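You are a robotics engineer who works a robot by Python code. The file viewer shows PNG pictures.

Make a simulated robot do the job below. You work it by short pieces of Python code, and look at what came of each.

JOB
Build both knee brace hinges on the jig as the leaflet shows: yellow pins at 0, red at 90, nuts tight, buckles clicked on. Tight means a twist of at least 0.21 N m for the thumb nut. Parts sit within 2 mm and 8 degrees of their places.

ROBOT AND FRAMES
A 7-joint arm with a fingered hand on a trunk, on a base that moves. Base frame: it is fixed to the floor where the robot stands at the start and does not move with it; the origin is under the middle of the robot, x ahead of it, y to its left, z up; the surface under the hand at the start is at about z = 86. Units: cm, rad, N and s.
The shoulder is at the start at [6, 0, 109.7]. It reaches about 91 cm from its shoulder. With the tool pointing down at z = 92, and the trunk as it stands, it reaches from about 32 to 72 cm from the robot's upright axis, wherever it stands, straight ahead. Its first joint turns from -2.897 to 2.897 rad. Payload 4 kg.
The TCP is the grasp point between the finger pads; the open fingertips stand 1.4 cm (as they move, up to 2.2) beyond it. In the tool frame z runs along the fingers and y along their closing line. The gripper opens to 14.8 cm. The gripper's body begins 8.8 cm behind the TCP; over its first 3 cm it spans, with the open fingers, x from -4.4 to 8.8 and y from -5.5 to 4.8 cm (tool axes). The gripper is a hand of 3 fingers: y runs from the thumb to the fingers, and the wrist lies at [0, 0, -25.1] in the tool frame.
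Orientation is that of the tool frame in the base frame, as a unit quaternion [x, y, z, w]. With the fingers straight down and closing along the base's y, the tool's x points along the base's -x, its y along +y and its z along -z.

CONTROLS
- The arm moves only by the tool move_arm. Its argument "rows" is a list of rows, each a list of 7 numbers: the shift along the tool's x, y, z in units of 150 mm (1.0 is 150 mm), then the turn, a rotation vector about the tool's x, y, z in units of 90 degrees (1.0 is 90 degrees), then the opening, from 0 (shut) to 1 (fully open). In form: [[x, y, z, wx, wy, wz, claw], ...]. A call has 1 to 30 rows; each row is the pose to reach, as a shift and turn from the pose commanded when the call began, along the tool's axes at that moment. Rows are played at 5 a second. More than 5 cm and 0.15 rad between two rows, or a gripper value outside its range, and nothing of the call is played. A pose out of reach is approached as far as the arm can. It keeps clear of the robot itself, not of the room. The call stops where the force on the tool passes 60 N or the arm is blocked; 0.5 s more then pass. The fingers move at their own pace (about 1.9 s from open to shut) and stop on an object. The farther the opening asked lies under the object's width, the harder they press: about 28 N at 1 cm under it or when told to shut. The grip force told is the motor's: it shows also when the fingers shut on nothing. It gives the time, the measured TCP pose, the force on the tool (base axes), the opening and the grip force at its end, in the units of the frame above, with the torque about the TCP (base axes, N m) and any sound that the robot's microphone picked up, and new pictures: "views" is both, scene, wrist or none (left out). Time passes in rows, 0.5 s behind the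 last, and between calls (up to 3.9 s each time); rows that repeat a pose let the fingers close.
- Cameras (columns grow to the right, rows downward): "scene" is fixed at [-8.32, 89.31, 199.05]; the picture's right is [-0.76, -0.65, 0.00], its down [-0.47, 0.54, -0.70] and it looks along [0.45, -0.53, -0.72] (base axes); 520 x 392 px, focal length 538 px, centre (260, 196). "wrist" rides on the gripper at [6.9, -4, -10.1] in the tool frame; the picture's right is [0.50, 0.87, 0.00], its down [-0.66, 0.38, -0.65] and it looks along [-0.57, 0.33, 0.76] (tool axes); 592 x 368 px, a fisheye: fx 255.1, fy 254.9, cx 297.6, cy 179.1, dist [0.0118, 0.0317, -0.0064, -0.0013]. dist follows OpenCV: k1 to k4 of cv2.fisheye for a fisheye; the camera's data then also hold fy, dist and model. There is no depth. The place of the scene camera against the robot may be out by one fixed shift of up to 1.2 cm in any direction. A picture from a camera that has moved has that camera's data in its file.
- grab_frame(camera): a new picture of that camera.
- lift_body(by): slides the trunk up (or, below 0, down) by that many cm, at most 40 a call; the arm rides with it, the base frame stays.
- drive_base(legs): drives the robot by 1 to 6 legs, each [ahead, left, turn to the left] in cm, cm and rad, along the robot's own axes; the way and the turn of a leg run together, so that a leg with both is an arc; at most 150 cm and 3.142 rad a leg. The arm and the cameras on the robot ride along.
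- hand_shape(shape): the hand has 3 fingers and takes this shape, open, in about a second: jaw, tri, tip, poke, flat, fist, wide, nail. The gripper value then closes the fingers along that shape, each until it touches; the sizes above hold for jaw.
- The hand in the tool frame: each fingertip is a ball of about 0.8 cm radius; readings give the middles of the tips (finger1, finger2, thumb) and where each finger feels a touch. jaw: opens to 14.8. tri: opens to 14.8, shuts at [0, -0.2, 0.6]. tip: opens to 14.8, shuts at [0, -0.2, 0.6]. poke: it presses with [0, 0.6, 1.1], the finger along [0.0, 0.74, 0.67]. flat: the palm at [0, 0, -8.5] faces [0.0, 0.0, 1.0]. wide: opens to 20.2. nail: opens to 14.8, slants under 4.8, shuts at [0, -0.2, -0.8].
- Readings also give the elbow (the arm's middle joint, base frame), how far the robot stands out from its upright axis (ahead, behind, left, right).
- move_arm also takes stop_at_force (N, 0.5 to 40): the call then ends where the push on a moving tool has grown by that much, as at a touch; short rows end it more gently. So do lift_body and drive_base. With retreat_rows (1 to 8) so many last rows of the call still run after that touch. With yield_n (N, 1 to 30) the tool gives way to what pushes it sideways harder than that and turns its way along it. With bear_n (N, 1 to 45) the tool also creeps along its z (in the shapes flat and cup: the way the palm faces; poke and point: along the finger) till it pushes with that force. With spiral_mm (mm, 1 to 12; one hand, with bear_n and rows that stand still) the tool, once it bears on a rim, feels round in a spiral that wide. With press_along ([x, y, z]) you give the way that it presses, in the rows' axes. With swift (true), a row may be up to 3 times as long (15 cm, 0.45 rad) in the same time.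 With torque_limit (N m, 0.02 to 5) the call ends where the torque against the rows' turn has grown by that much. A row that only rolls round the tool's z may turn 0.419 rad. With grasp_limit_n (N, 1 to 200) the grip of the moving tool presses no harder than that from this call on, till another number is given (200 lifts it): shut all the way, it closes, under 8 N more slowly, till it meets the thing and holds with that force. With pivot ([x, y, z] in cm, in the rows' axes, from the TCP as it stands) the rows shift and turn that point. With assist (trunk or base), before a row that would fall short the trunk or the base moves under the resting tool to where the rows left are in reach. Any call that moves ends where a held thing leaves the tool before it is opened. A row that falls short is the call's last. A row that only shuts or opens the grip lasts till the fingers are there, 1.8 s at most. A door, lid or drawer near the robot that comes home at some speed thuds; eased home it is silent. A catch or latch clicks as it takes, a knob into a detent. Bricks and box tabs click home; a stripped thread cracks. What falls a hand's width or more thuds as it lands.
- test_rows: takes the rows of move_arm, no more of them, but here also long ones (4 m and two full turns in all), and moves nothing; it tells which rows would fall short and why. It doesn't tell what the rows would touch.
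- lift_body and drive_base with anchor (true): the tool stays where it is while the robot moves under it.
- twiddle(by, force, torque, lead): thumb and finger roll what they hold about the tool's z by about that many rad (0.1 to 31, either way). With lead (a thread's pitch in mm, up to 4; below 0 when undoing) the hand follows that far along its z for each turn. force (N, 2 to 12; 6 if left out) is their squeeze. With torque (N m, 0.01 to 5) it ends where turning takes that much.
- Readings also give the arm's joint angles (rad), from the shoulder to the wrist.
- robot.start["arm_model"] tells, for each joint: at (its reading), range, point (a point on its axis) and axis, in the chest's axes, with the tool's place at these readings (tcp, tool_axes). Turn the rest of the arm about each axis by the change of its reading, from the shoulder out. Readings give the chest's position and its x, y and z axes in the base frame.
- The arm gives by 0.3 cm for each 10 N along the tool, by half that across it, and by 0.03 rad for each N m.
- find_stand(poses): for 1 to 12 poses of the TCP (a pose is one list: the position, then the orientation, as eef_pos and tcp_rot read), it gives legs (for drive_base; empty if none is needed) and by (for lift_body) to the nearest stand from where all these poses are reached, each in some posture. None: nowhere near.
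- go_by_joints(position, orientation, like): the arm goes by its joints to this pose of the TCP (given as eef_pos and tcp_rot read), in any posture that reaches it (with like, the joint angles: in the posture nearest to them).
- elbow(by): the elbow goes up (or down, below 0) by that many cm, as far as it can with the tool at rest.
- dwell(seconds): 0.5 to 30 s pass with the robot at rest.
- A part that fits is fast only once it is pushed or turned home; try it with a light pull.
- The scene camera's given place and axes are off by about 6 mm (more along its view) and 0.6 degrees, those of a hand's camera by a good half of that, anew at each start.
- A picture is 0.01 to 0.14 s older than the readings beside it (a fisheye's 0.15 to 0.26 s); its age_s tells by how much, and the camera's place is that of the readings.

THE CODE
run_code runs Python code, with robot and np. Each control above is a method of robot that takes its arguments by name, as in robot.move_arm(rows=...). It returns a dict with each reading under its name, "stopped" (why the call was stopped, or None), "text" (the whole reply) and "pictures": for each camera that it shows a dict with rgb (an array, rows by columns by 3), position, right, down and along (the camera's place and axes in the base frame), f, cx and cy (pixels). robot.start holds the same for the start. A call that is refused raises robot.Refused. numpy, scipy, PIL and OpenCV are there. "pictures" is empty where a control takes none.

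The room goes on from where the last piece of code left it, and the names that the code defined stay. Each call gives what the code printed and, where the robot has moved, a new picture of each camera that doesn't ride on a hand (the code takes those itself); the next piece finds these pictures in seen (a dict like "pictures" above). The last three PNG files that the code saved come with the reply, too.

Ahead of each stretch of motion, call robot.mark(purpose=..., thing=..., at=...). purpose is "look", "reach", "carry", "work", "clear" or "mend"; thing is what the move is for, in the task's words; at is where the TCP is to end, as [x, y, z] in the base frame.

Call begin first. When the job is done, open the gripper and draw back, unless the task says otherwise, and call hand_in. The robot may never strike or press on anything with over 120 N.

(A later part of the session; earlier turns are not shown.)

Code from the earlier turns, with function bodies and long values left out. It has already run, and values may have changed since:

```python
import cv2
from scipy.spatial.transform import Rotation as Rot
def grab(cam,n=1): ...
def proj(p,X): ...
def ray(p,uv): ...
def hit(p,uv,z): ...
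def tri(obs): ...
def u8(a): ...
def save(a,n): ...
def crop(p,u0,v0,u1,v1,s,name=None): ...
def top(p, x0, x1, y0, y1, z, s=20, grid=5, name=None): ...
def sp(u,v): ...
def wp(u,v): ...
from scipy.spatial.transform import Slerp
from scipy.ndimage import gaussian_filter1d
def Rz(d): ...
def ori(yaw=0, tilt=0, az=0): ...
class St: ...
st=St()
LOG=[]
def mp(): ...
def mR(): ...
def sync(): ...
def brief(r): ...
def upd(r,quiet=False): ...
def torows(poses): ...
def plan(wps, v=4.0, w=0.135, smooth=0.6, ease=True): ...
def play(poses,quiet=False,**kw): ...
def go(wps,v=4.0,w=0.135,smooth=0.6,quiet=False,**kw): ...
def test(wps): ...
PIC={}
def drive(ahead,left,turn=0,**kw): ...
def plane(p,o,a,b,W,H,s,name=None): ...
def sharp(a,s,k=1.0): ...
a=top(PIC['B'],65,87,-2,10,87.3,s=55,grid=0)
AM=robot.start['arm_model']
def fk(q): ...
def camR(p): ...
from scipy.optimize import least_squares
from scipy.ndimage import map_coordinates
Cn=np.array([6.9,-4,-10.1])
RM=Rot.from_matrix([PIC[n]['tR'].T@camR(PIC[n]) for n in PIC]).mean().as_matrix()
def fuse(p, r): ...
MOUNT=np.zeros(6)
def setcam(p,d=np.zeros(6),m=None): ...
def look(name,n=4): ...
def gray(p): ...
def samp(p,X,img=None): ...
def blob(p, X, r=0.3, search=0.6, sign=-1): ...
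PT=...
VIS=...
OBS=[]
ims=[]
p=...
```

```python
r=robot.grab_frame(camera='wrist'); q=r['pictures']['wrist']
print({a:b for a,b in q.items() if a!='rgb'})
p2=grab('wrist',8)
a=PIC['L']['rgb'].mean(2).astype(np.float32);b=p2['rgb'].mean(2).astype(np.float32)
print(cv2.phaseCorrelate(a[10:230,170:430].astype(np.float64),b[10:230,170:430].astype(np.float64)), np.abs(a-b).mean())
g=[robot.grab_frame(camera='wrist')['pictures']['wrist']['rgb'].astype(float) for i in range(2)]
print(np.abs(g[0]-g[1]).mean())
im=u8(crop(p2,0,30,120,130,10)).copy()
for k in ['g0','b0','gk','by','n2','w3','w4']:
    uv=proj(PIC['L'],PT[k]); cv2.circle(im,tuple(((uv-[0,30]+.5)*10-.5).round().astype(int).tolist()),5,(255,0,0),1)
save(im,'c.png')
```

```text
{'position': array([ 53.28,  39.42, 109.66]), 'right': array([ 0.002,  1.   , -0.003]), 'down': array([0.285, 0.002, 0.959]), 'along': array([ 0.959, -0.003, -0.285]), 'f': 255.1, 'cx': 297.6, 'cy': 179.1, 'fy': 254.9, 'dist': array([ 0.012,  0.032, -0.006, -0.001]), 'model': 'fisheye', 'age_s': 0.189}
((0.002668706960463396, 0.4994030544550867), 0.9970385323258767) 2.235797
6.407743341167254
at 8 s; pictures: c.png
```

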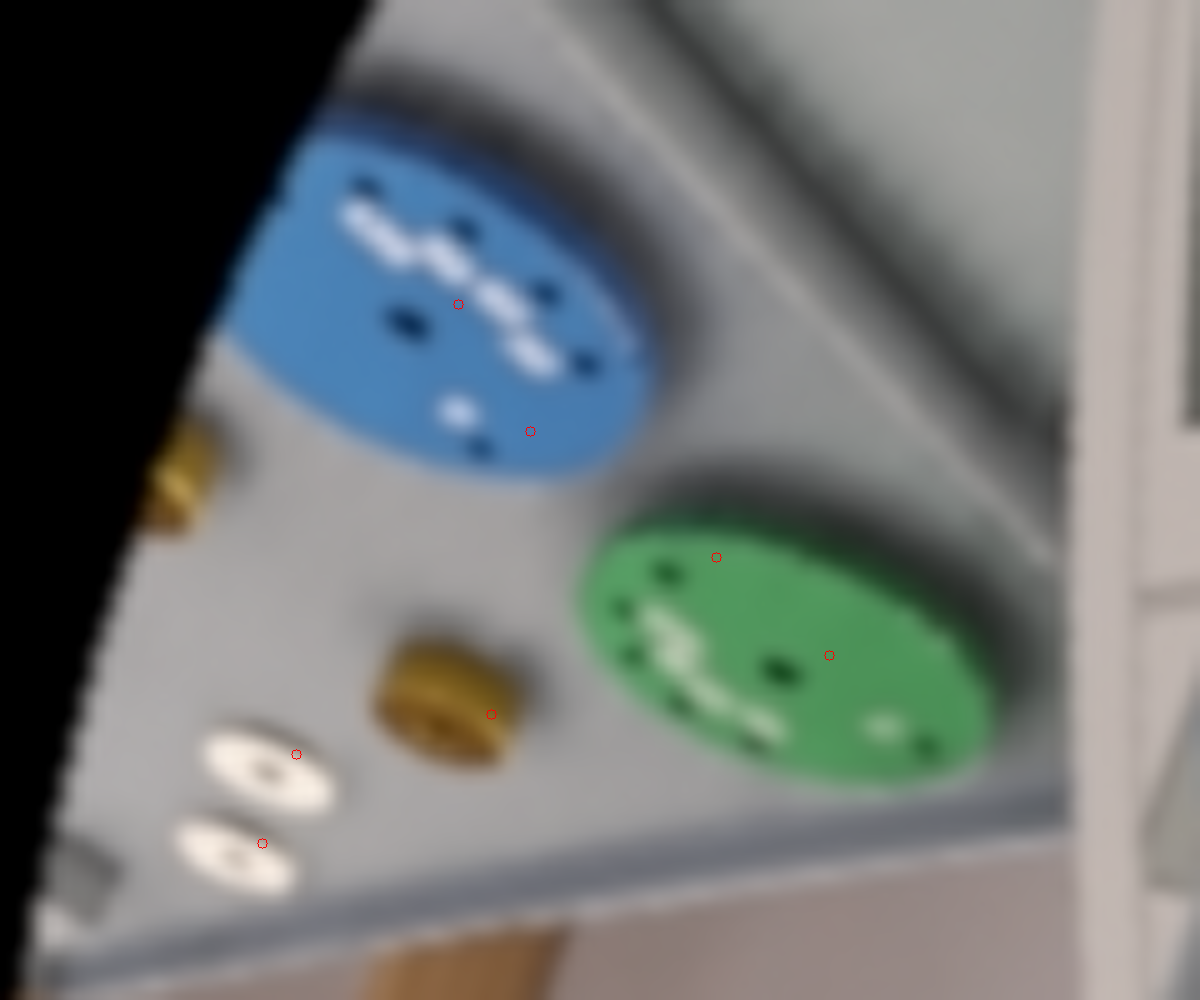

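```python
OBS=[o for o in OBS if o[0]!='L']
for k,(u,v) in {'b0':(406,323),'by':(481,447),'g0':(780,671),'gk':(667,574),'n2':(435,726),'w3':(267,772),'w4':(235,857)}.items():
    uv=np.array([(u+.5)/10-.5,(v+.5)/10-.5+30]); OBS.append(('L',k,uv))
PT={k:np.array(v,float) for k,v in PT.items()}
F0=(255.1,254.9,297.6,179.1)
EXTRA=[]
def BA(obs=None,verbose=True,freef=False,sp_=0.045,sr=0.0007):
    global MOUNT
    obs=OBS if obs is None else obs
    names=sorted({o[0] for o in obs}); keys=sorted({o[1] for o in obs})
    def un(x):
        m=x[:6]
        for i,n in enumerate(names):
            setcam(PIC[n],x[7+6*i:13+6*i],m); PIC[n]['f']=F0[0]*(1+x[6]);PIC[n]['fy']=F0[1]*(1+x[6])
        return m,{k:x[7+6*len(names)+3*i:][:3] for i,k in enumerate(keys)}
    by={n:[o for o in obs if o[0]==n] for n in names}
    def res(x):
        m,P=un(x); out=[m[:3]/0.2,m[3:]/0.004,[x[6]/(0.01 if freef else 1e-6)],(x[7:7+6*len(names)].reshape(-1,6)/([sp_]*3+[sr]*3)).ravel()]
        for n in names: out.append(((proj(PIC[n],np.array([P[o[1]] for o in by[n]]))-np.array([o[2] for o in by[n]]))/np.array([[o[3] if len(o)>3 else 0.2] for o in by[n]])).ravel())
        for k in keys: out.append((P[k]-PT[k])/3)
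        for f in EXTRA: out.append(np.atleast_1d(f(P,m)))
        return np.concatenate(out)
    x0=np.concatenate([MOUNT,[0],np.zeros(6*len(names))]+[PT[k] for k in keys])
    s=least_squares(res,x0,loss='soft_l1',f_scale=2,x_scale='jac'); m,P=un(s.x); MOUNT=m.copy()
    cov=np.linalg.inv(s.jac.T@s.jac); sd=np.sqrt(np.diag(cov))
    print('mount',m,'sd',sd[:6],'f',s.x[6],'cost',s.cost,len(s.fun)-len(s.x))
    for i,k in enumerate(keys):
        PT[k]=P[k].copy()
        if verbose is True or (verbose and k in verbose): print(k,P[k],sd[7+6*len(names)+3*i:][:3],' '.join('%s:%.2f'%(o[0],np.linalg.norm(proj(PIC[o[0]],P[k])-o[2])) for o in obs if o[1]==k))
    if verbose is True:
        for i,n in enumerate(names): print(n,s.x[7+6*i:13+6*i])
BA(freef=True,verbose=False)
BA()
```

```text
mount [-0.062 -0.088 -0.188 -0.002 -0.     0.   ] sd [0.163 0.183 0.175 0.002 0.002 0.002] f -4.178104652884069e-05 cost 12.171791996037705 92
mount [-0.056 -0.103 -0.22  -0.002 -0.001 -0.   ] sd [0.161 0.183 0.162 0.002 0.002 0.002] f -1.0384406619131891e-11 cost 11.329490253784293 92
b0 [69.521  3.334 87.987] [0.144 0.198 0.196] A:0.09 B:0.10 L:0.05
bk [66.521  3.382 87.994] [0.156 0.199 0.2  ] A:0.13 B:0.12
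by [72.25   2.095 87.968] [0.144 0.196 0.199] A:0.12 B:0.04 L:0.14
g0 [79.007  2.811 88.007] [0.148 0.195 0.204] A:0.09 B:0.16 L:0.10
gk [76.044  2.869 87.996] [0.146 0.196 0.201] A:0.10 B:0.18 L:0.11
n1 [70.507 -6.58  87.906] [0.149 0.191 0.201] W0:0.04 A:0.03 B:0.01
n2 [78.424 -6.721 87.991] [0.147 0.19  0.215] A:0.28 B:0.13 L:0.30
sA0 [58.708  1.952 87.846] [0.154 0.2   0.192] W0:0.09 A:0.17 B:0.18
sA2 [39.346  3.865 87.849] [0.17  0.221 0.179] W0:0.19 A:0.10
sB0 [ 40.716 -11.367  87.203] [1.467 0.984 2.439] W0:0.00
sB2 [ 59.75  -11.938  87.98 ] [0.166 0.193 0.215] W0:0.04 A:0.02
tA1 [53.312 -4.608 87.891] [0.152 0.198 0.184] W0:0.13 A:0.22 B:0.16
tA2 [64.298 -4.863 87.882] [0.147 0.193 0.194] W0:0.09 A:0.08 B:0.10
tB1 [ 49.192 -19.564  87.529] [0.15  0.192 0.184] W0:0.13 A:0.06
tB2 [ 38.275 -19.72   87.207] [1.395 0.441 2.632] W0:0.00
w1 [ 52.776 -26.262  87.797] [0.148 0.187 0.188] W0:0.12 A:0.06
w2 [63.444  5.615 86.993] [0.158 0.203 0.2  ] W0:0.19 A:0.17 B:0.11
w3 [ 79.48  -15.13   87.007] [0.153 0.188 0.233] A:0.02 L:0.03
w4 [ 81.98  -20.206  86.995] [0.162 0.188 0.245] A:0.04 L:0.05
A [ 0.017 -0.036 -0.012  0.     0.    -0.001]
B [ 0.006  0.009  0.027 -0.    -0.     0.   ]
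L [-0.016  0.001 -0.01  -0.     0.     0.   ]
W0 [-0.007  0.025 -0.004  0.    -0.     0.   ]
at 8 s; pictures: none, as the robot has not moved
```

```python
u=PT['tA2']-PT['tA1']; yawA=np.degrees(np.arctan2(u[1],u[0])); u/=np.linalg.norm(u); print(yawA)
G=PT['tA1']-0.7*u+Rz(yawA)@np.array([0,0.68,0])
robot.mark(purpose='reach',thing='thigh bar',at=[G[0],G[1],88.7])
go([((55,25,101),ori(-20,15),0.8),((G[0],G[1]+3,96),ori(yawA),0.43),((G[0],G[1],92.5),ori(yawA),0.41)])
p=look('a1')
crop(p,0,0,592,368,2.5,'w.png')
top(p,39,68,-14,5,87.87,s=40,grid=1,name='t.png')
_=top(PIC['A'],39,68,-24,8,87.87,s=40,grid=1,name='t2.png')
```

```text
-1.329265931707226
clock: 11.4 | eef_pos: [52.53, -3.89, 92.4] | tcp_rot: [0.013, 1.0, 0.001, 0.001] | wrist_force: [0.1, -0.5, -0.1] | wrist_torque: [0.01, -0.01, -0.03] | grip_width: 5.67 | gripper_force: 0.1 | fingertips: [[3.03, 1.7, 0.51], [-3.04, 1.73, 0.54], [-0.06, -3.48, 0.47]] | joint angles: [0.473, 0.635, 0.098, 1.602, -0.072, 0.904, -1.897] | joints allow a turn about the tool's z of: [5.585, -1.745] | robot x, y, heading: [0.02, 16.03, 0.001]
at 11 s; pictures: scene, w.png, t.png, t2.png
```

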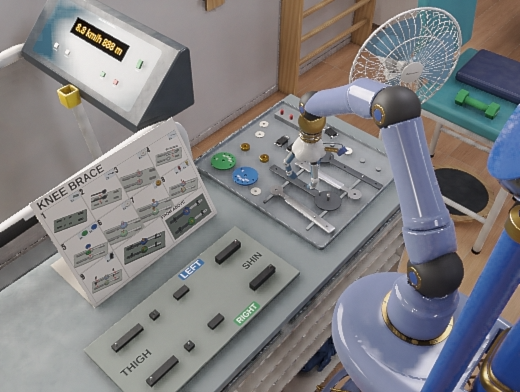

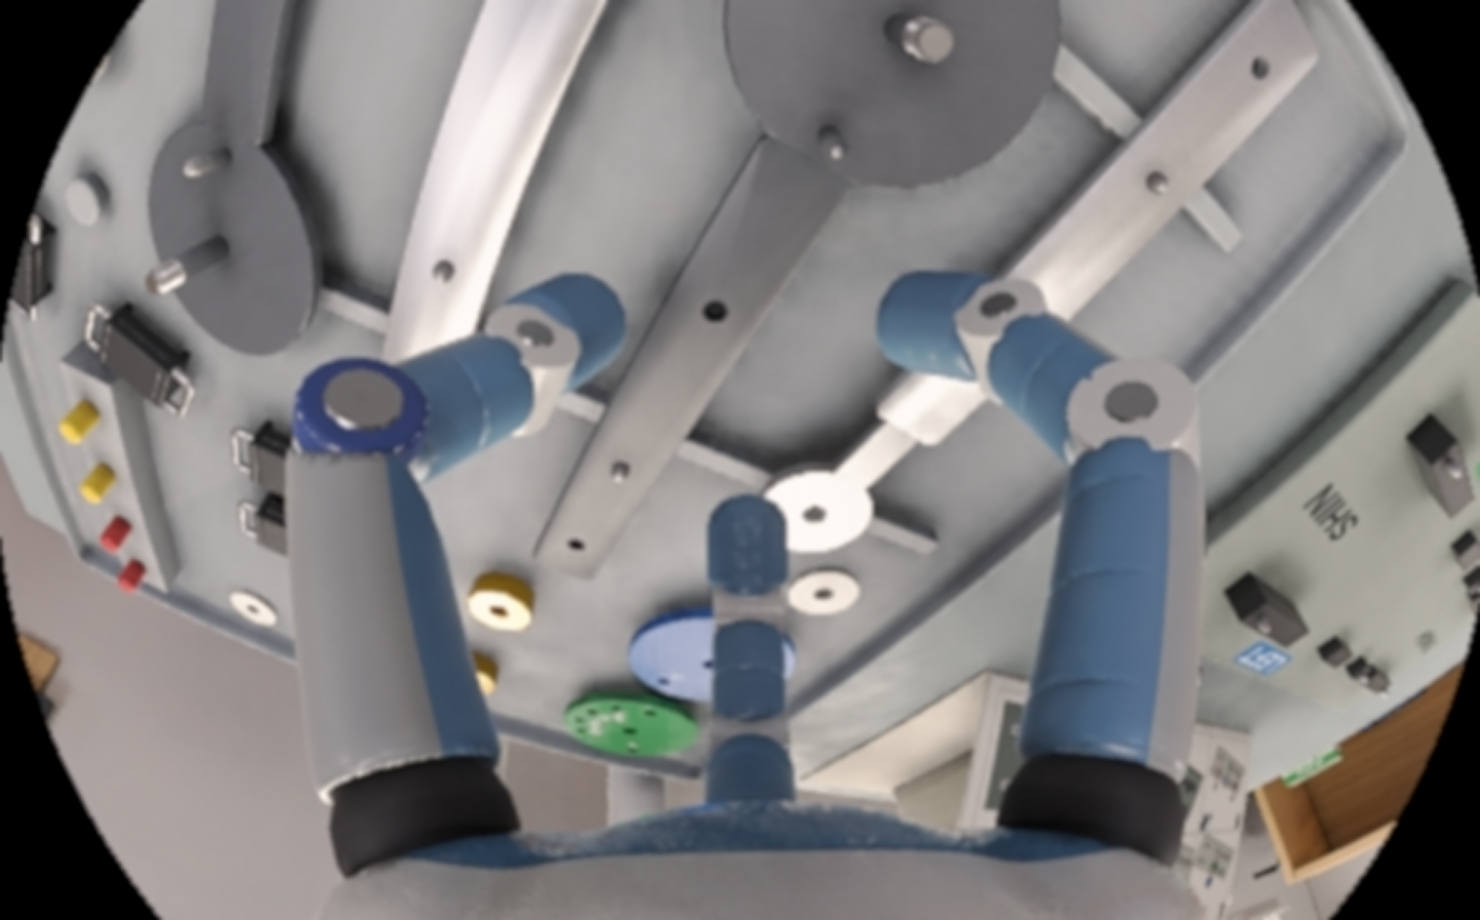

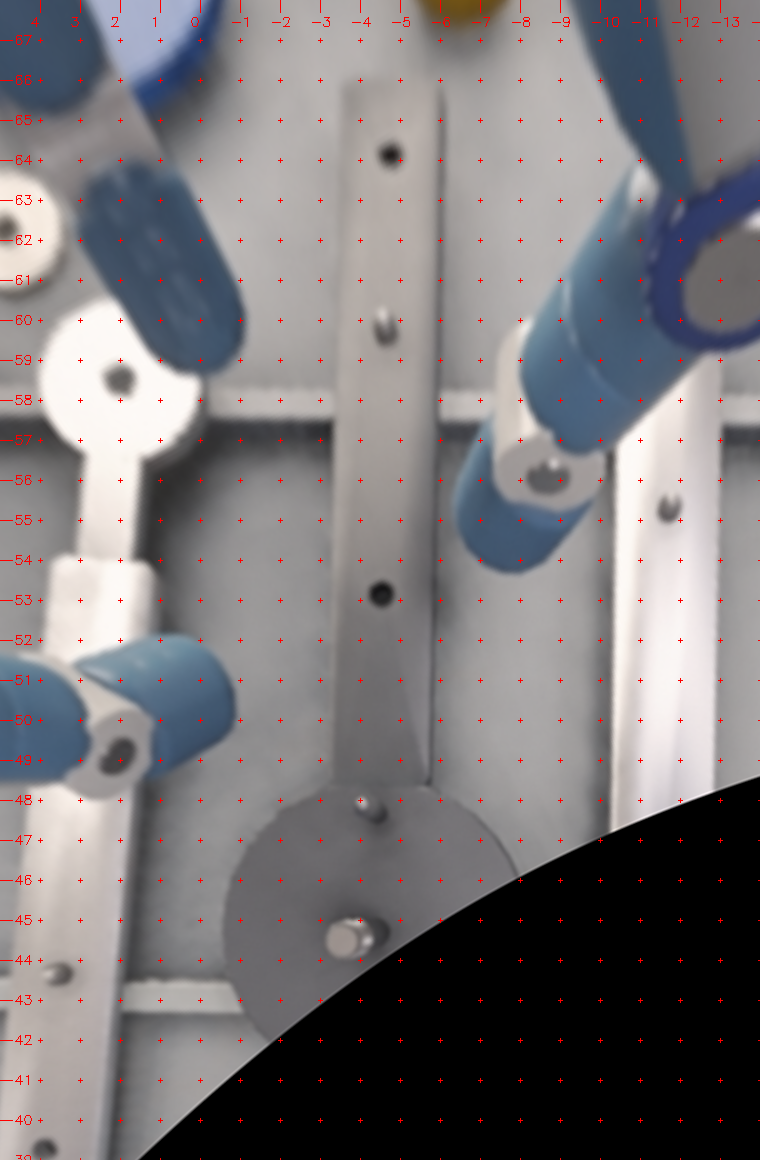

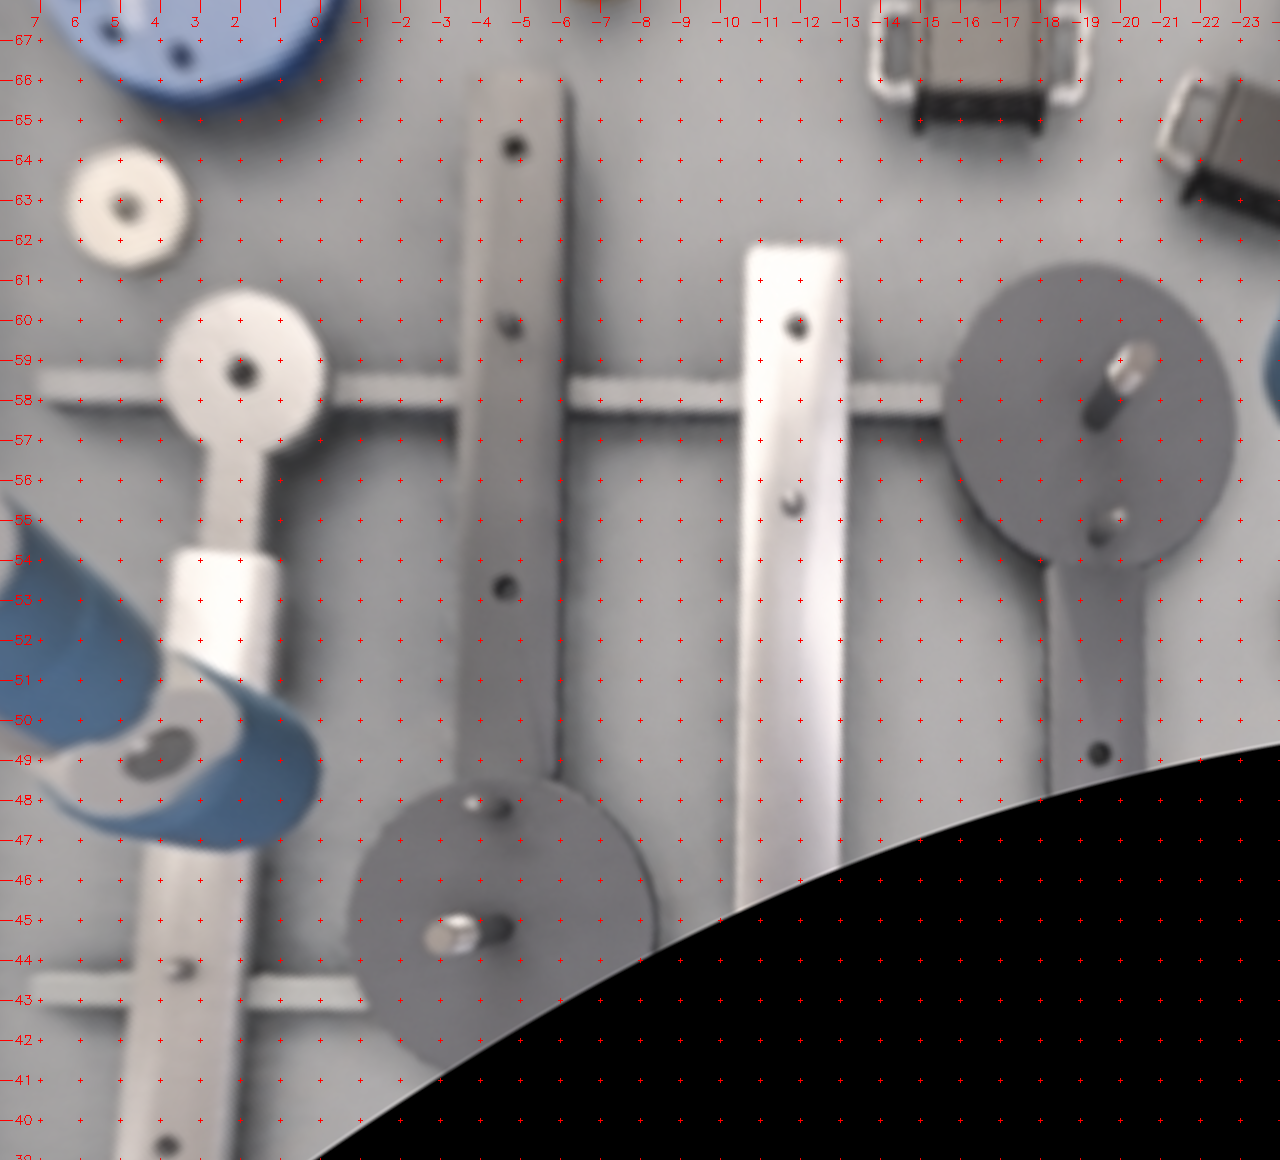

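```python
def addobs(n,keys,r=0.3,search=0.4,sig=0.2):
    global OBS
    for k in keys.split():
        uv,c=blob(PIC[n],PT[k],r,search); OBS=[o for o in OBS if not(o[0]==n and o[1]==k)]; OBS.append((n,k,uv,sig))
def toolcam(m=None):
    m=MOUNT if m is None else m
    q=dict(PIC['A']); q['P0']=np.zeros(3);q['R0']=np.eye(3); setcam(q,m=m); return q
def symm(P,m):
    q=toolcam(m); return np.array([(proj(q,[0,0,0.5])[0]-299.5)/0.8,(proj(q,[0,0,-5])[0]-298.3)/0.8])
EXTRA=[symm]
addobs('a1','tA1 tA2 sA0 sA2 w2 n1 g0 gk w3')
BA()
G=PT['tA1']-0.7*u+Rz(yawA)@np.array([0,0.68,0])
off=st.p-PIC['a1']['P']; print('cmd-actual',off,G)
robot.mark(purpose='reach',thing='thigh bar',at=[G[0],G[1],88.1])
go([((G[0]+off[0],G[1]+off[1],89.2),None,None),((G[0]+off[0],G[1]+off[1],87.5),None,None,0.25)],v=1.0,smooth=0,stop_at_force=2.5)
p=look('a2')
crop(p,0,0,592,368,2.5,'w.png');print(p['P'])
```

```text
mount [ 0.051 -0.111 -0.311 -0.002  0.001 -0.001] sd [0.128 0.081 0.159 0.002 0.002 0.002] f -7.458079726793211e-11 cost 34.388277279192835 112
b0 [69.398  3.421 88.008] [0.136 0.083 0.192] A:0.12 B:0.11 L:0.06
bk [66.386  3.464 88.022] [0.146 0.085 0.196] A:0.13 B:0.11
by [72.129  2.183 87.986] [0.136 0.082 0.194] A:0.14 B:0.07 L:0.17
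g0 [78.9    2.892 88.01 ] [0.141 0.082 0.197] A:0.22 B:0.11 L:0.11 a1:0.17
gk [75.918  2.968 88.012] [0.139 0.081 0.195] A:0.14 B:0.11 L:0.15 a1:0.12
n1 [70.37  -6.511 87.948] [0.139 0.081 0.195] W0:0.09 A:0.02 B:0.08 a1:0.11
n2 [78.319 -6.639 87.998] [0.141 0.083 0.209] A:0.27 B:0.09 L:0.27
sA0 [58.564  2.031 87.863] [0.14  0.087 0.187] W0:0.05 A:0.08 B:0.27 a1:0.15
sA2 [39.183  3.92  87.9  ] [0.149 0.111 0.175] W0:0.17 A:0.14 a1:0.03
sB0 [ 40.613 -11.298  87.169] [1.462 0.971 2.44 ] W0:0.00
sB2 [ 59.64  -11.877  87.985] [0.152 0.088 0.213] W0:0.04 A:0.02
tA1 [53.162 -4.554 87.911] [0.135 0.088 0.183] W0:0.10 A:0.40 B:0.10 a1:0.12
tA2 [64.168 -4.793 87.9  ] [0.135 0.082 0.19 ] W0:0.09 A:0.14 B:0.09 a1:0.05
tB1 [ 49.068 -19.527  87.551] [0.129 0.095 0.184] W0:0.15 A:0.07
tB2 [ 38.178 -19.679  87.162] [1.39  0.407 2.633] W0:0.00
w1 [ 52.665 -26.23   87.813] [0.128 0.097 0.188] W0:0.10 A:0.05
w2 [63.332  5.703 86.984] [0.146 0.09  0.194] W0:0.15 A:0.29 B:0.11 a1:0.16
w3 [ 79.379 -14.968  87.074] [0.152 0.094 0.229] A:0.63 L:0.16 a1:1.28
w4 [ 81.902 -20.131  86.991] [0.158 0.099 0.239] A:0.03 L:0.04
A [ 0.01  -0.016 -0.043 -0.     0.    -0.   ]
B [-0.029  0.046  0.018 -0.    -0.     0.   ]
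L [-0.022 -0.001 -0.005 -0.     0.     0.   ]
W0 [-0.017  0.026 -0.005  0.    -0.     0.001]
a1 [ 0.072 -0.061  0.032  0.     0.    -0.001]
cmd-actual [-0.022 -0.021 -0.008] [52.478 -3.858 87.912]
clock: 14.6 | eef_pos: [52.42, -3.84, 88.09] | tcp_rot: [0.013, 1.0, 0.0, 0.001] | wrist_force: [0.8, -0.3, 2.3] | wrist_torque: [0.04, 0.07, -0.01] | grip_width: 5.96 | gripper_force: 0.0 | fingertips: [[3.26, 1.84, 0.64], [-3.32, 1.89, 0.54], [0.08, -3.83, 0.57]] | touch: [[3.32, 1.78, 1.49], -, -] | joint angles: [0.471, 0.709, 0.094, 1.632, -0.082, 0.803, -1.887] | joints allow a turn about the tool's z of: [5.76, -1.745] | robot x, y, heading: [0.02, 16.03, 0.001] | stopped in row 11: the force on the tool changed by as much as was asked; the commanded pose now lies on the row's line, as far along as the tool got
STOPPED stopped in row 11: the force on the tool changed by as much as was asked; the commanded pose now lies on the row's line, as far along as the tool got
[52.5   -3.823 88.027]
at 15 s; pictures: scene, w.png
```

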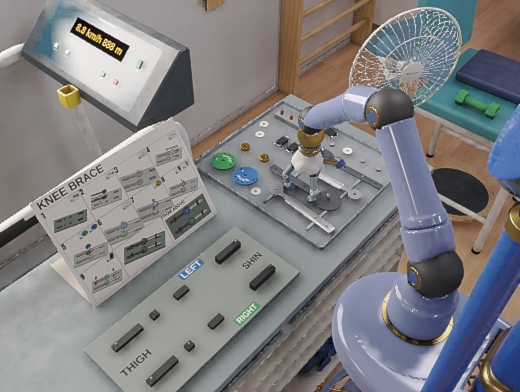

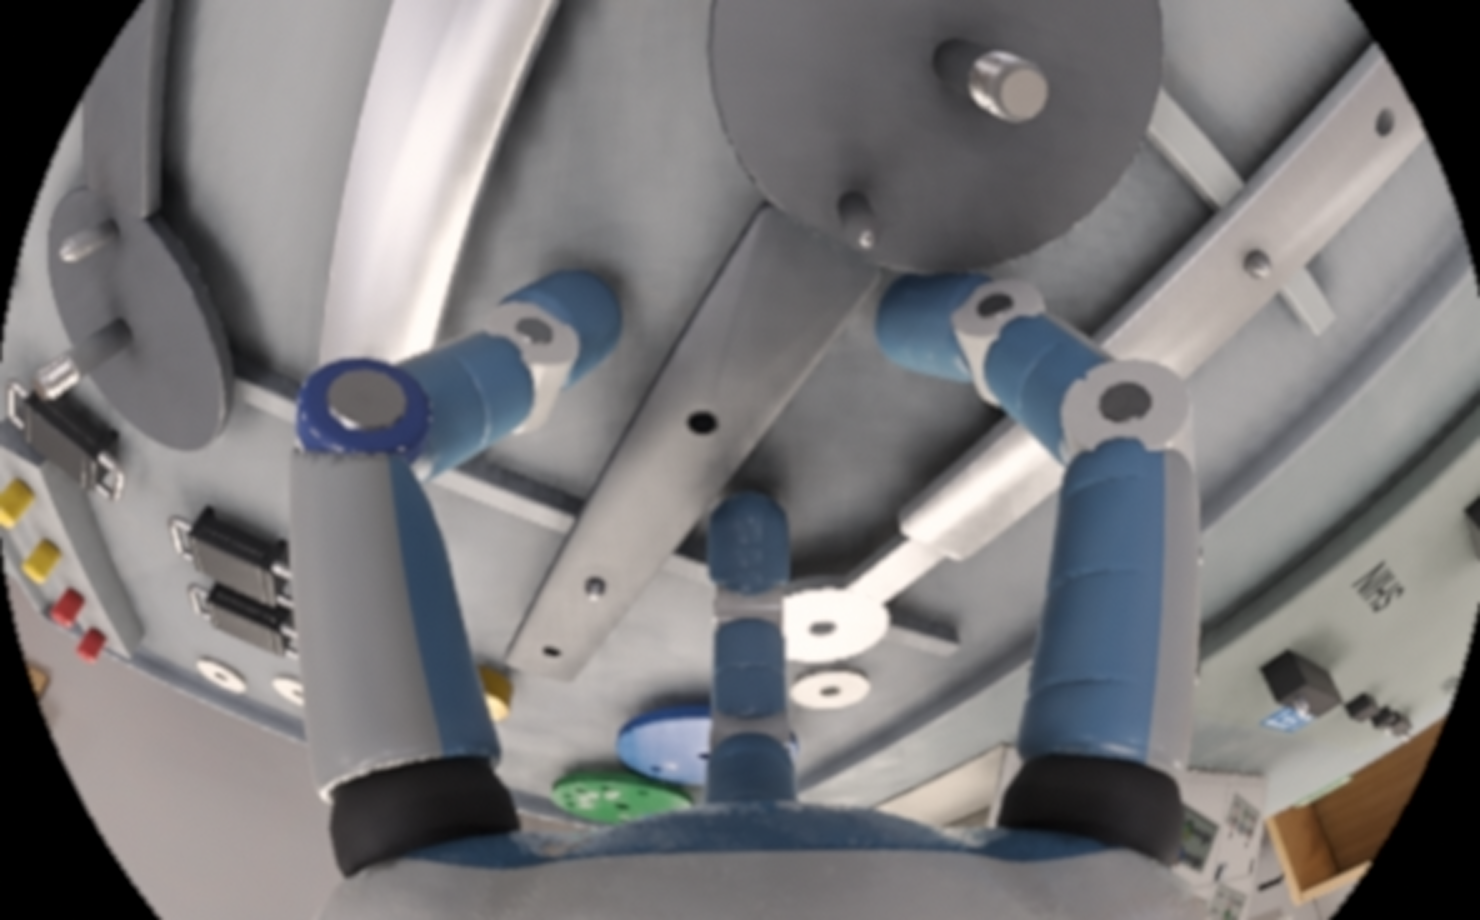

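```python
def rel(d,c=None,R=None,n=1,**kw):
    c=st.c if c is None else c; R=st.R if R is None else R
    sl=Slerp([0,1],Rot.from_matrix([st.R,R]))
    return play([(st.p+np.array(d,float)*(i+1)/n,sl((i+1)/n).as_matrix(),c) for i in range(n)],**kw)
st.c=0.41; st.R=ori(yawA)
robot.mark(purpose='reach',thing='thigh bar',at=[52.5,-3.85,88.25])
P=st.p+np.array([0,0,0.22])
play([(P,st.R,0.41),(P,st.R,0.0),(P,st.R,0.0)],grasp_limit_n=15)
p=look('a3')
crop(p,0,0,592,368,2.5,'w.png');print(p['P'])
```

```text
clock: 16.5 | eef_pos: [52.49, -3.93, 88.22] | tcp_rot: [0.013, 1.0, 0.0, 0.002] | wrist_force: [1.3, 0.3, 0.9] | mean force: [-0.02, 0.16, 0.61] | wrist_torque: [0.0, 0.0, 0.01] | grip_width: 3.35 | gripper_force: 2.6 | fingertips: [[2.41, 1.35, 0.57], [-1.84, 1.08, 0.73], [0.04, -2.79, 0.64]] | touch: [-, [-1.89, 0.38, 0.72], [-0.03, -2.09, 0.63]] | joint angles: [0.471, 0.703, 0.094, 1.634, -0.084, 0.805, -1.887] | joints allow a turn about the tool's z of: [5.76, -1.745] | robot x, y, heading: [0.02, 16.03, 0.001]
[52.506 -3.848 88.187]
at 17 s; pictures: scene, w.png
```

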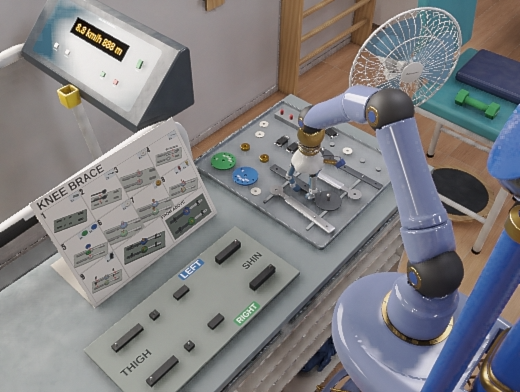

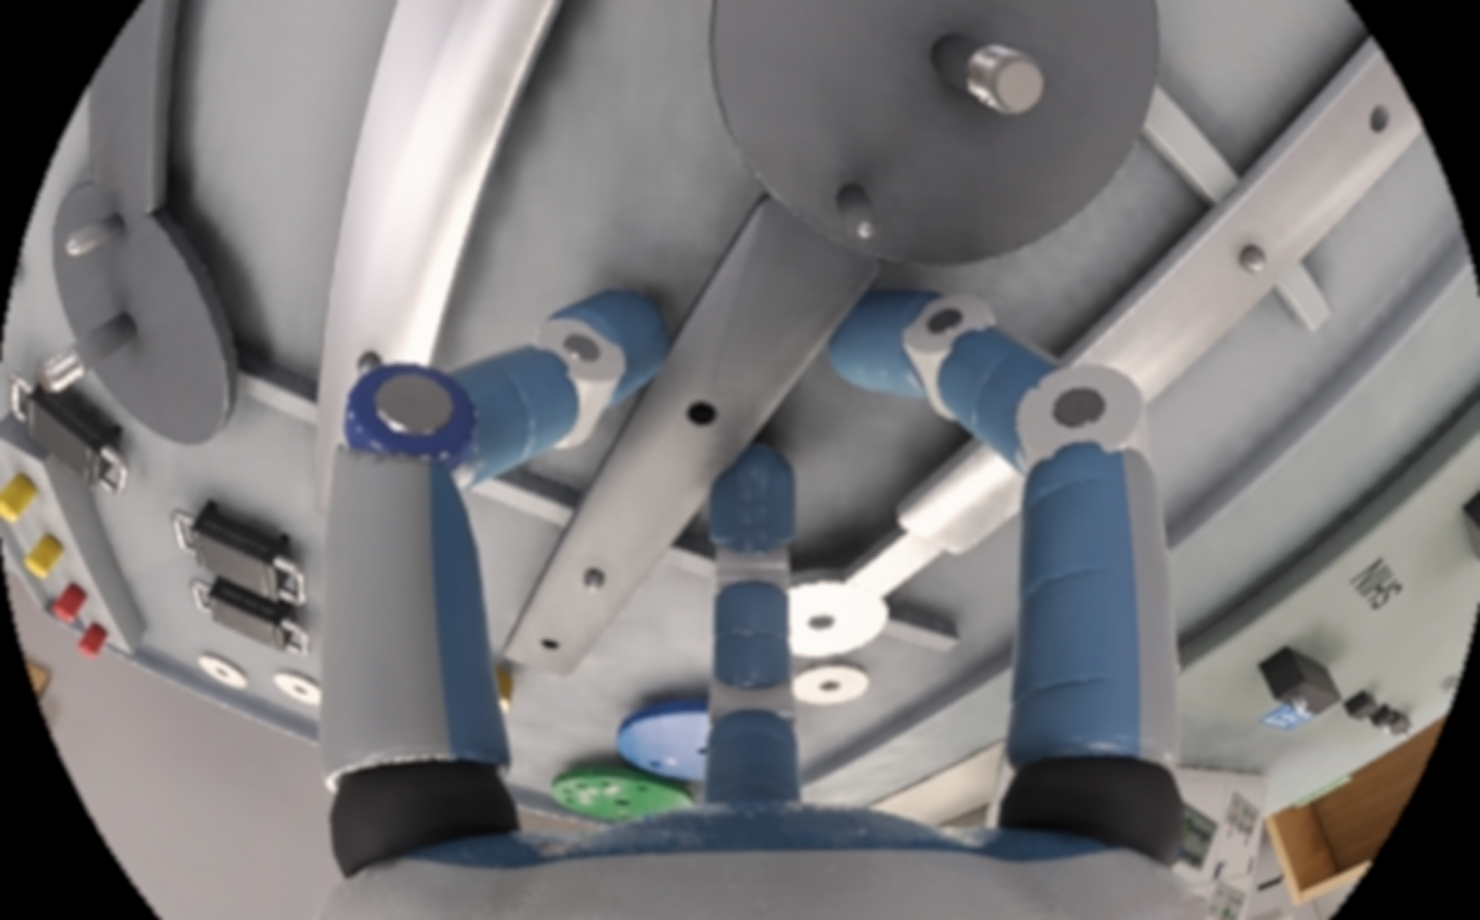

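```python
upd(robot.dwell(seconds=0.5))
p=look('a4')
crop(p,0,0,592,368,2.5,'w.png');print(p['P'])
```

```text
clock: 17.1 | eef_pos: [52.48, -3.96, 88.19] | tcp_rot: [0.013, 1.0, 0.0, 0.001] | wrist_force: [-0.5, 0.0, 0.4] | mean force: [-0.06, 0.31, -0.06] | wrist_torque: [-0.03, 0.01, 0.03] | grip_width: 3.09 | gripper_force: 14.6 | fingertips: [[1.12, 1.02, 0.1], [-0.75, 1.06, 0.33], [-0.04, -2.65, 0.65]] | touch: [[1.15, 0.41, 0.21], [-0.8, 0.53, 0.3], [0.0, -2.2, 0.55]] | joint angles: [0.471, 0.705, 0.094, 1.634, -0.084, 0.803, -1.885] | robot x, y, heading: [0.02, 16.03, 0.001]
[52.497 -3.868 88.135]
at 17 s; pictures: scene, w.png
```

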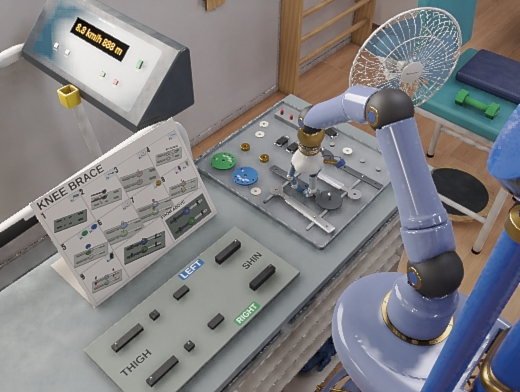

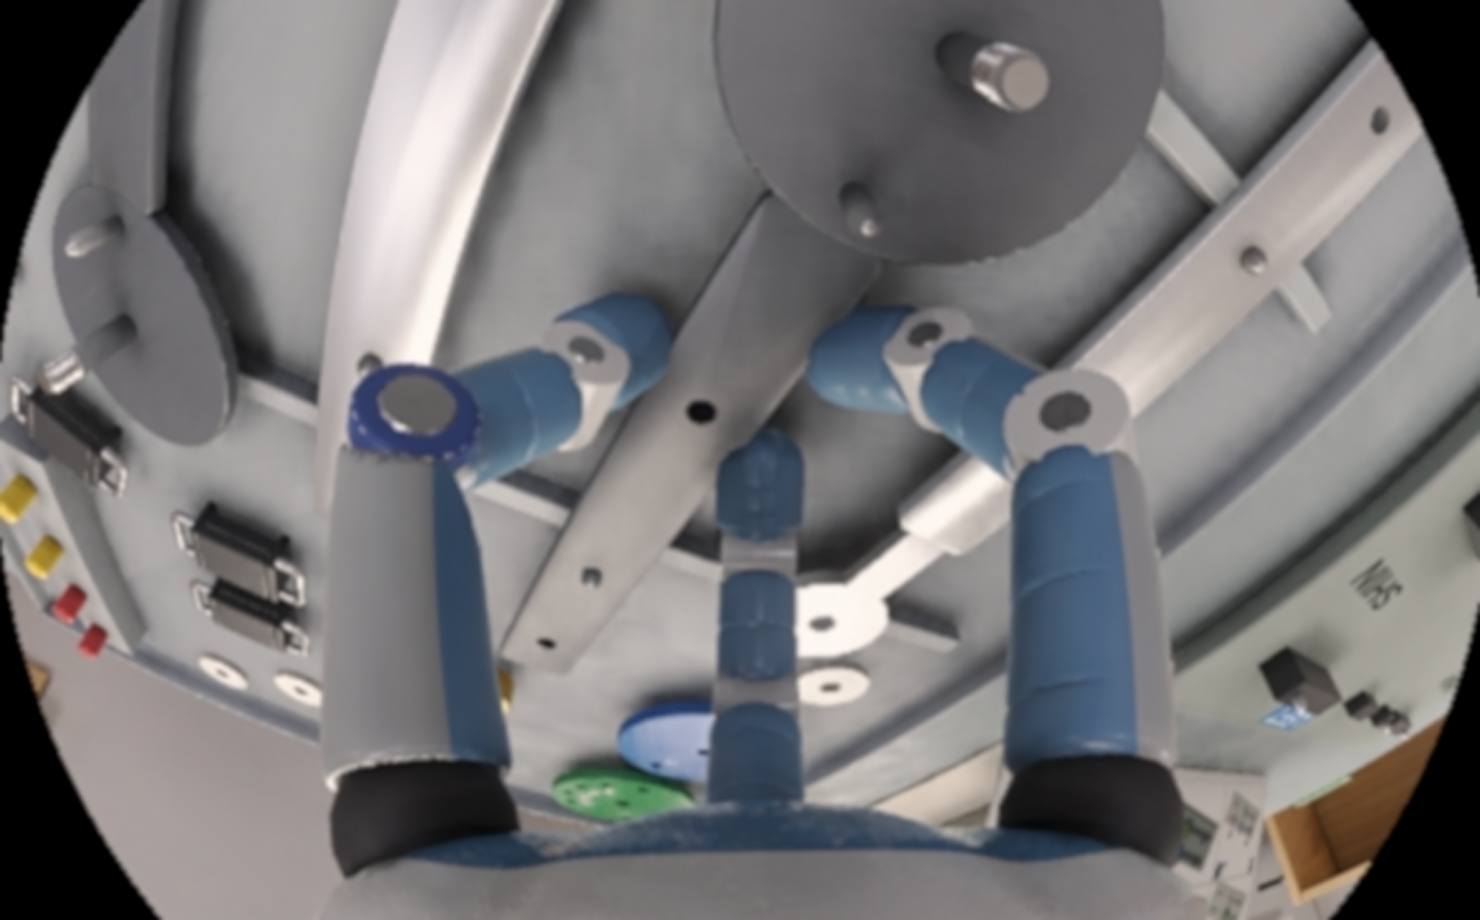

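```python
robot.mark(purpose='carry',thing='thigh bar',at=[52.5,-3.9,93.2])
go([(st.p+[0,0,1],None,None,0.7),(st.p+[0,0,5],None,None,2)])
p=look('a5')
crop(p,0,0,592,368,2.5,'w.png');print(p['P'])
a=top(PIC['C'],38,57,21,69,88.8,s=32,grid=1); save(a*1.4,'t.png')
```

```text
clock: 18.4 | eef_pos: [52.35, -3.67, 93.34] | tcp_rot: [0.013, 1.0, 0.0, 0.004] | wrist_force: [0.3, -0.1, -1.4] | wrist_torque: [-0.01, 0.02, -0.03] | grip_width: 2.98 | gripper_force: 15.2 | fingertips: [[1.3, 0.82, 0.22], [-0.71, 0.78, 0.27], [-0.01, -2.78, 0.56]] | touch: [[1.26, 0.19, 0.31], [-0.71, 0.26, 0.31], [0.0, -2.35, 0.65]] | joint angles: [0.48, 0.614, 0.106, 1.611, -0.075, 0.913, -1.892] | joints allow a turn about the tool's z of: [5.585, -1.745] | robot x, y, heading: [0.02, 16.03, 0.001]
[52.403 -3.742 93.287]
at 18 s; pictures: scene, w.png, t.png
```

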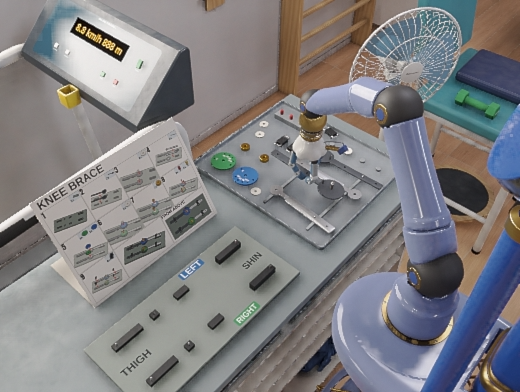

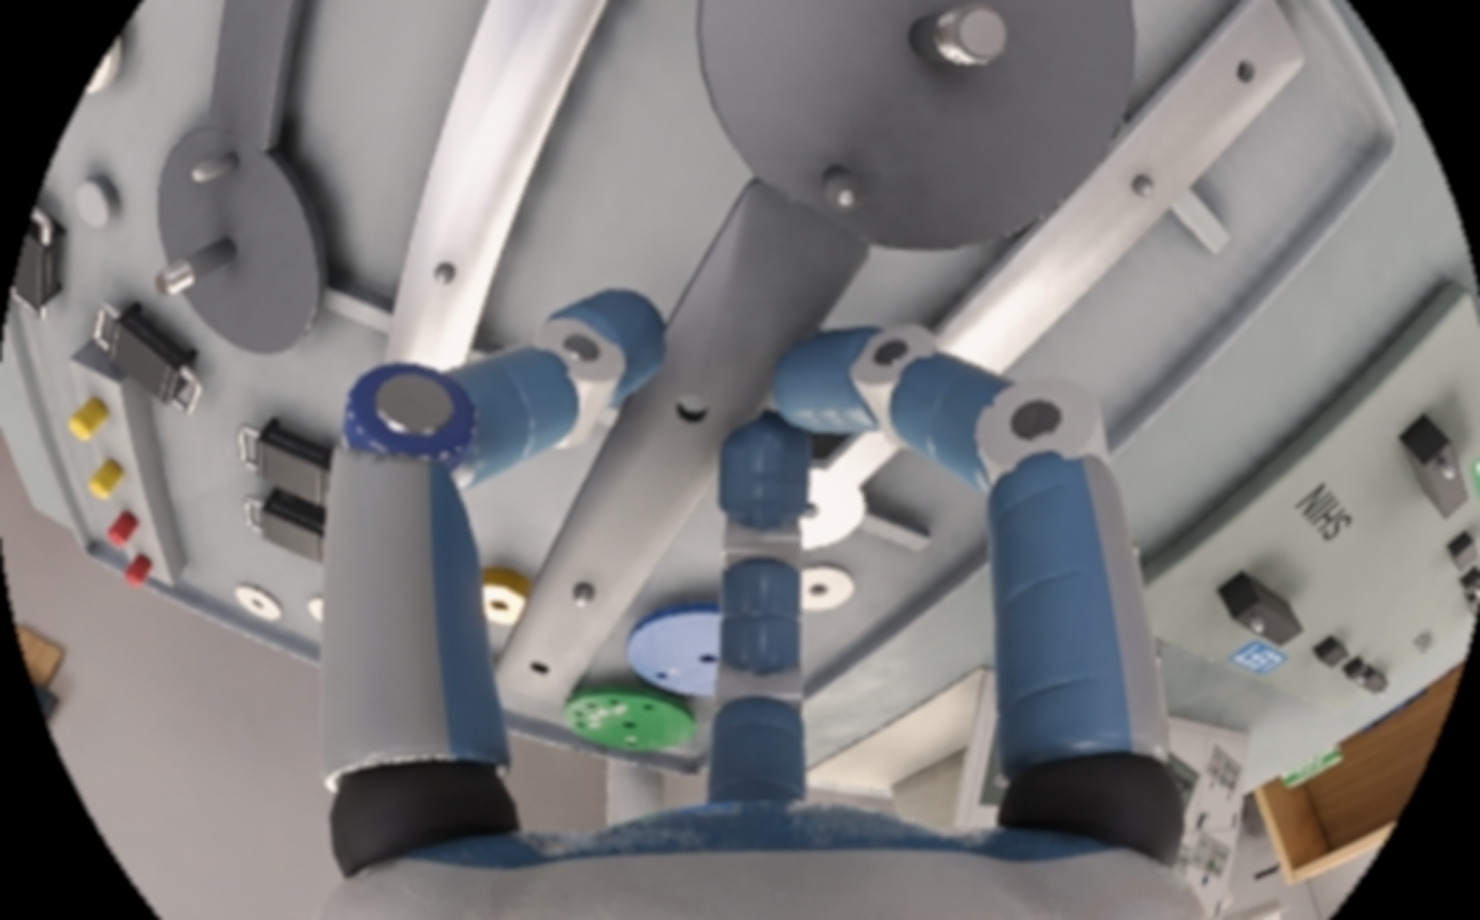

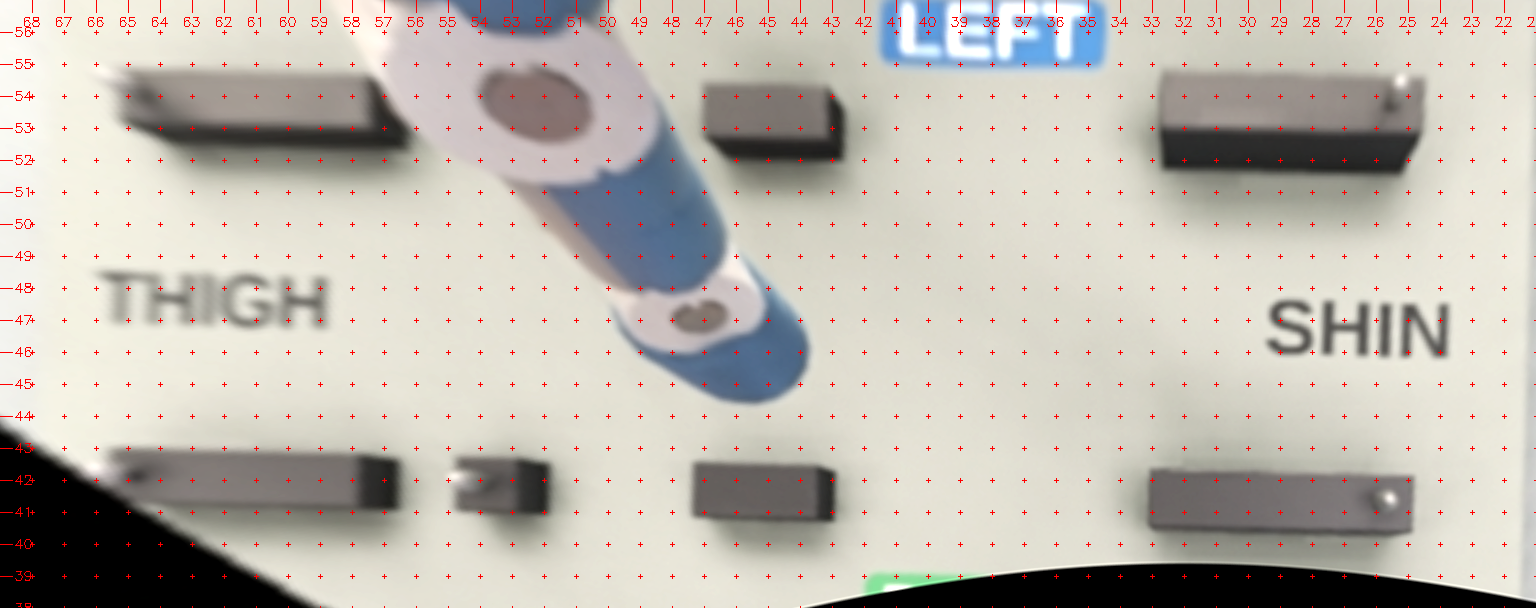

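```python
def edges(p,X,T,search=3,pol=0,sig=0.7,ch=None):
    uv=proj(p,X); t=proj(p,X+0.01*T)-uv; t/=np.linalg.norm(t,axis=1,keepdims=True); n=np.stack([t[:,1],-t[:,0]],1)
    s=np.arange(-search-3,search+3.01,0.2); out=[]
    imgs=[gray(p)] if (pol and ch is None) else ([p['rgb']@np.array(ch,float)] if ch is not None else [p['rgb'][...,i] for i in range(3)])
    G=[]
    for im in imgs:
        I=0
        for o in(-1,0,1):
            q=uv[:,None]+s[None,:,None]*n[:,None]+o*t[:,None]
            I=I+map_coordinates(im,[q[...,1],q[...,0]],order=1,mode='nearest')/3
        G.append(gaussian_filter1d(I,sig/0.2,axis=1,order=1)/0.2)
    G=np.array(G); g=pol*G[0] if pol else np.sqrt((G**2).mean(0))
    g2=np.where(np.abs(s)[None]<=search,g,-1e9); i=g2.argmax(1); k=np.arange(len(i))
    a,b,c=g[k,i-1],g[k,i],g[k,i+1]; d=np.clip(0.5*(a-c)/np.minimum(a-2*b+c,-1e-9),-1,1)
    ok=(b>=a)&(b>=c)&(uv[:,0]>3)&(uv[:,0]<588)&(uv[:,1]>3)&(uv[:,1]<364)&(((X-p['position'])@p['along'])>0)
    return uv+(s[i]+0.2*d)[:,None]*n,n,np.where(ok,b,0)
def circ(c,r,a0=0,a1=360,n=36):
    a=np.radians(np.linspace(a0,a1,n,endpoint=False)+(a1-a0)/n/2); return np.array(c,float)+r*np.stack([np.cos(a),np.sin(a),0*a],1),np.stack([-np.sin(a),np.cos(a),0*a],1)
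def line(a,b,n=10):
    a=np.array(a,float);b=np.array(b,float); return a+np.linspace(0,1,n)[:,None]*(b-a),np.tile((b-a)/np.linalg.norm(b-a),(n,1))
def fitcircle(p,c,r,a0=0,a1=360,freer=True,search=3,pol=0,minG=2,ch=None,R=np.eye(3),n=36,draw=None):
    c=np.array(c,float)
    for it in range(4):
        X,T=circ((0,0,0),r,a0,a1,n); uv,nn,w=edges(p,X@R.T+c,T@R.T,search if it<2 else min(search,1.5),pol,ch=ch); ok=w>minG
        def f(x): return np.r_[((proj(p,circ((x[0],x[1],0),r+x[2],a0,a1,n)[0]@R.T+c)-uv)*nn).sum(1)[ok],x[2]*(0.01 if freer else 1e3)]
        s=least_squares(f,np.zeros(3),loss='cauchy',f_scale=0.3); c=c+R@np.array([s.x[0],s.x[1],0]); r+=s.x[2]
    if draw is not None: draw.append(uv[ok])
    return c,r,float(np.median(np.abs(s.fun))),int(ok.sum())
def overlay(p,sets,box=(0,0,592,368),s=2.5,name='o.png',gain=1.0):
    im=u8(crop(p,*box,s)*gain).copy(); cols=[(255,0,0),(0,255,0),(255,255,0),(0,255,255),(255,0,255)]
    for j,S in enumerate(sets):
        S=np.atleast_2d(S); uv=proj(p,S) if S.shape[1]==3 else S
        for q in ((uv-box[:2]+.5)*s-.5):
            if np.all(np.abs(q)<1e4): cv2.circle(im,(int(round(q[0]*8)),int(round(q[1]*8))),10,cols[j%5],-1,cv2.LINE_AA,3)
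    if name: save(im,name)
    return im
addobs('a2','tA1 tA2 sA0 sA2 w2 w4'); addobs('a3','tA1 tA2 sA0 sA2 w2 w4 w3'); addobs('a5','sA2 w2 w4 g0 gk n1')
OBS=[o for o in OBS if not(o[0]=='a1' and o[1]=='w3')]
BA(verbose=['tA1','tA2','w2','w4','sA2'])
def w25(u,v): return np.array([(u+.5)/2.5-.5,(v+.5)/2.5-.5])
print('stud',tri([(PIC['a1'],w25(933,41)),(PIC['a2'],w25(1023,93)),(PIC['A'],w25(1071,81))]))
print('key',tri([(PIC['a1'],w25(836,151)),(PIC['a2'],w25(867,239)),(PIC['A'],w25(1012,150))]))
print('peg',tri([(PIC['a1'],w25(620,474)),(PIC['a2'],w25(594,592)),(PIC['B'],w25(485,284))]))
for n in['A','a1','a2']:
    print(n,fitcircle(PIC[n],(44.65,-4.35,87.9),3.8))
    print(n,fitcircle(PIC[n],(44.65,-4.35,90.9),0.4,search=4))
a=np.hstack([crop(PIC[n],260,0,470,190,4) for n in('a3','a5')]);save(a*1.3,'c.png')
```

```text
mount [ 0.106 -0.142 -0.276 -0.003 -0.001 -0.001] sd [0.127 0.079 0.147 0.002 0.002 0.002] f -2.7614114946166785e-10 cost 100.77736145807441 148
sA2 [39.163  3.943 87.935] [0.139 0.105 0.157] W0:0.07 A:0.47 a1:0.32 a2:0.02 a3:0.31 a5:0.32
tA1 [53.138 -4.559 87.896] [0.128 0.084 0.165] W0:0.08 A:0.49 B:0.07 a1:0.26 a2:0.09 a3:0.49
tA2 [64.141 -4.8   87.911] [0.13  0.076 0.168] W0:0.11 A:0.14 B:0.13 a1:0.18 a2:0.15 a3:0.64
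w2 [63.276  5.687 87.04 ] [0.139 0.082 0.169] W0:0.13 A:0.22 B:0.07 a1:0.18 a2:0.02 a3:0.18 a5:0.43
w4 [ 81.922 -20.139  86.978] [0.151 0.085 0.195] A:0.05 L:0.08 a2:0.24 a3:0.23 a5:0.22
stud (array([44.597, -4.267, 90.307]), [array([0.19, 0.4 ]), array([-1.74, -0.92]), array([0.6 , 0.06])])
key (array([47.668, -4.395, 89.183]), [array([-0.17,  0.36]), array([-0.34, -1.03]), array([0.29, 0.21])])
peg (array([59.64 , -4.683, 88.233]), [array([-0.44,  0.16]), array([0.16, 0.08]), array([ 0.23, -0.21])])
A (array([44.6  , -4.535, 87.9  ]), np.float64(3.9259089895292116), 0.1729299460215894, 19)
A (array([44.673, -4.68 , 90.9  ]), np.float64(0.4411691534342688), 0.35003712208875815, 28)
a1 (array([44.595, -4.416, 87.9  ]), np.float64(3.887523785162858), 0.11105754375938488, 17)
a1 (array([44.643, -4.53 , 90.9  ]), np.float64(0.425559429035115), 0.2138556516380819, 29)
a2 (array([44.608, -4.441, 87.9  ]), np.float64(3.872504617801992), 0.18832471553635532, 18)
a2 (array([44.634, -4.451, 90.9  ]), np.float64(0.2959474317837173), 0.1743574404451817, 31)
at 18 s; pictures: c.png
```

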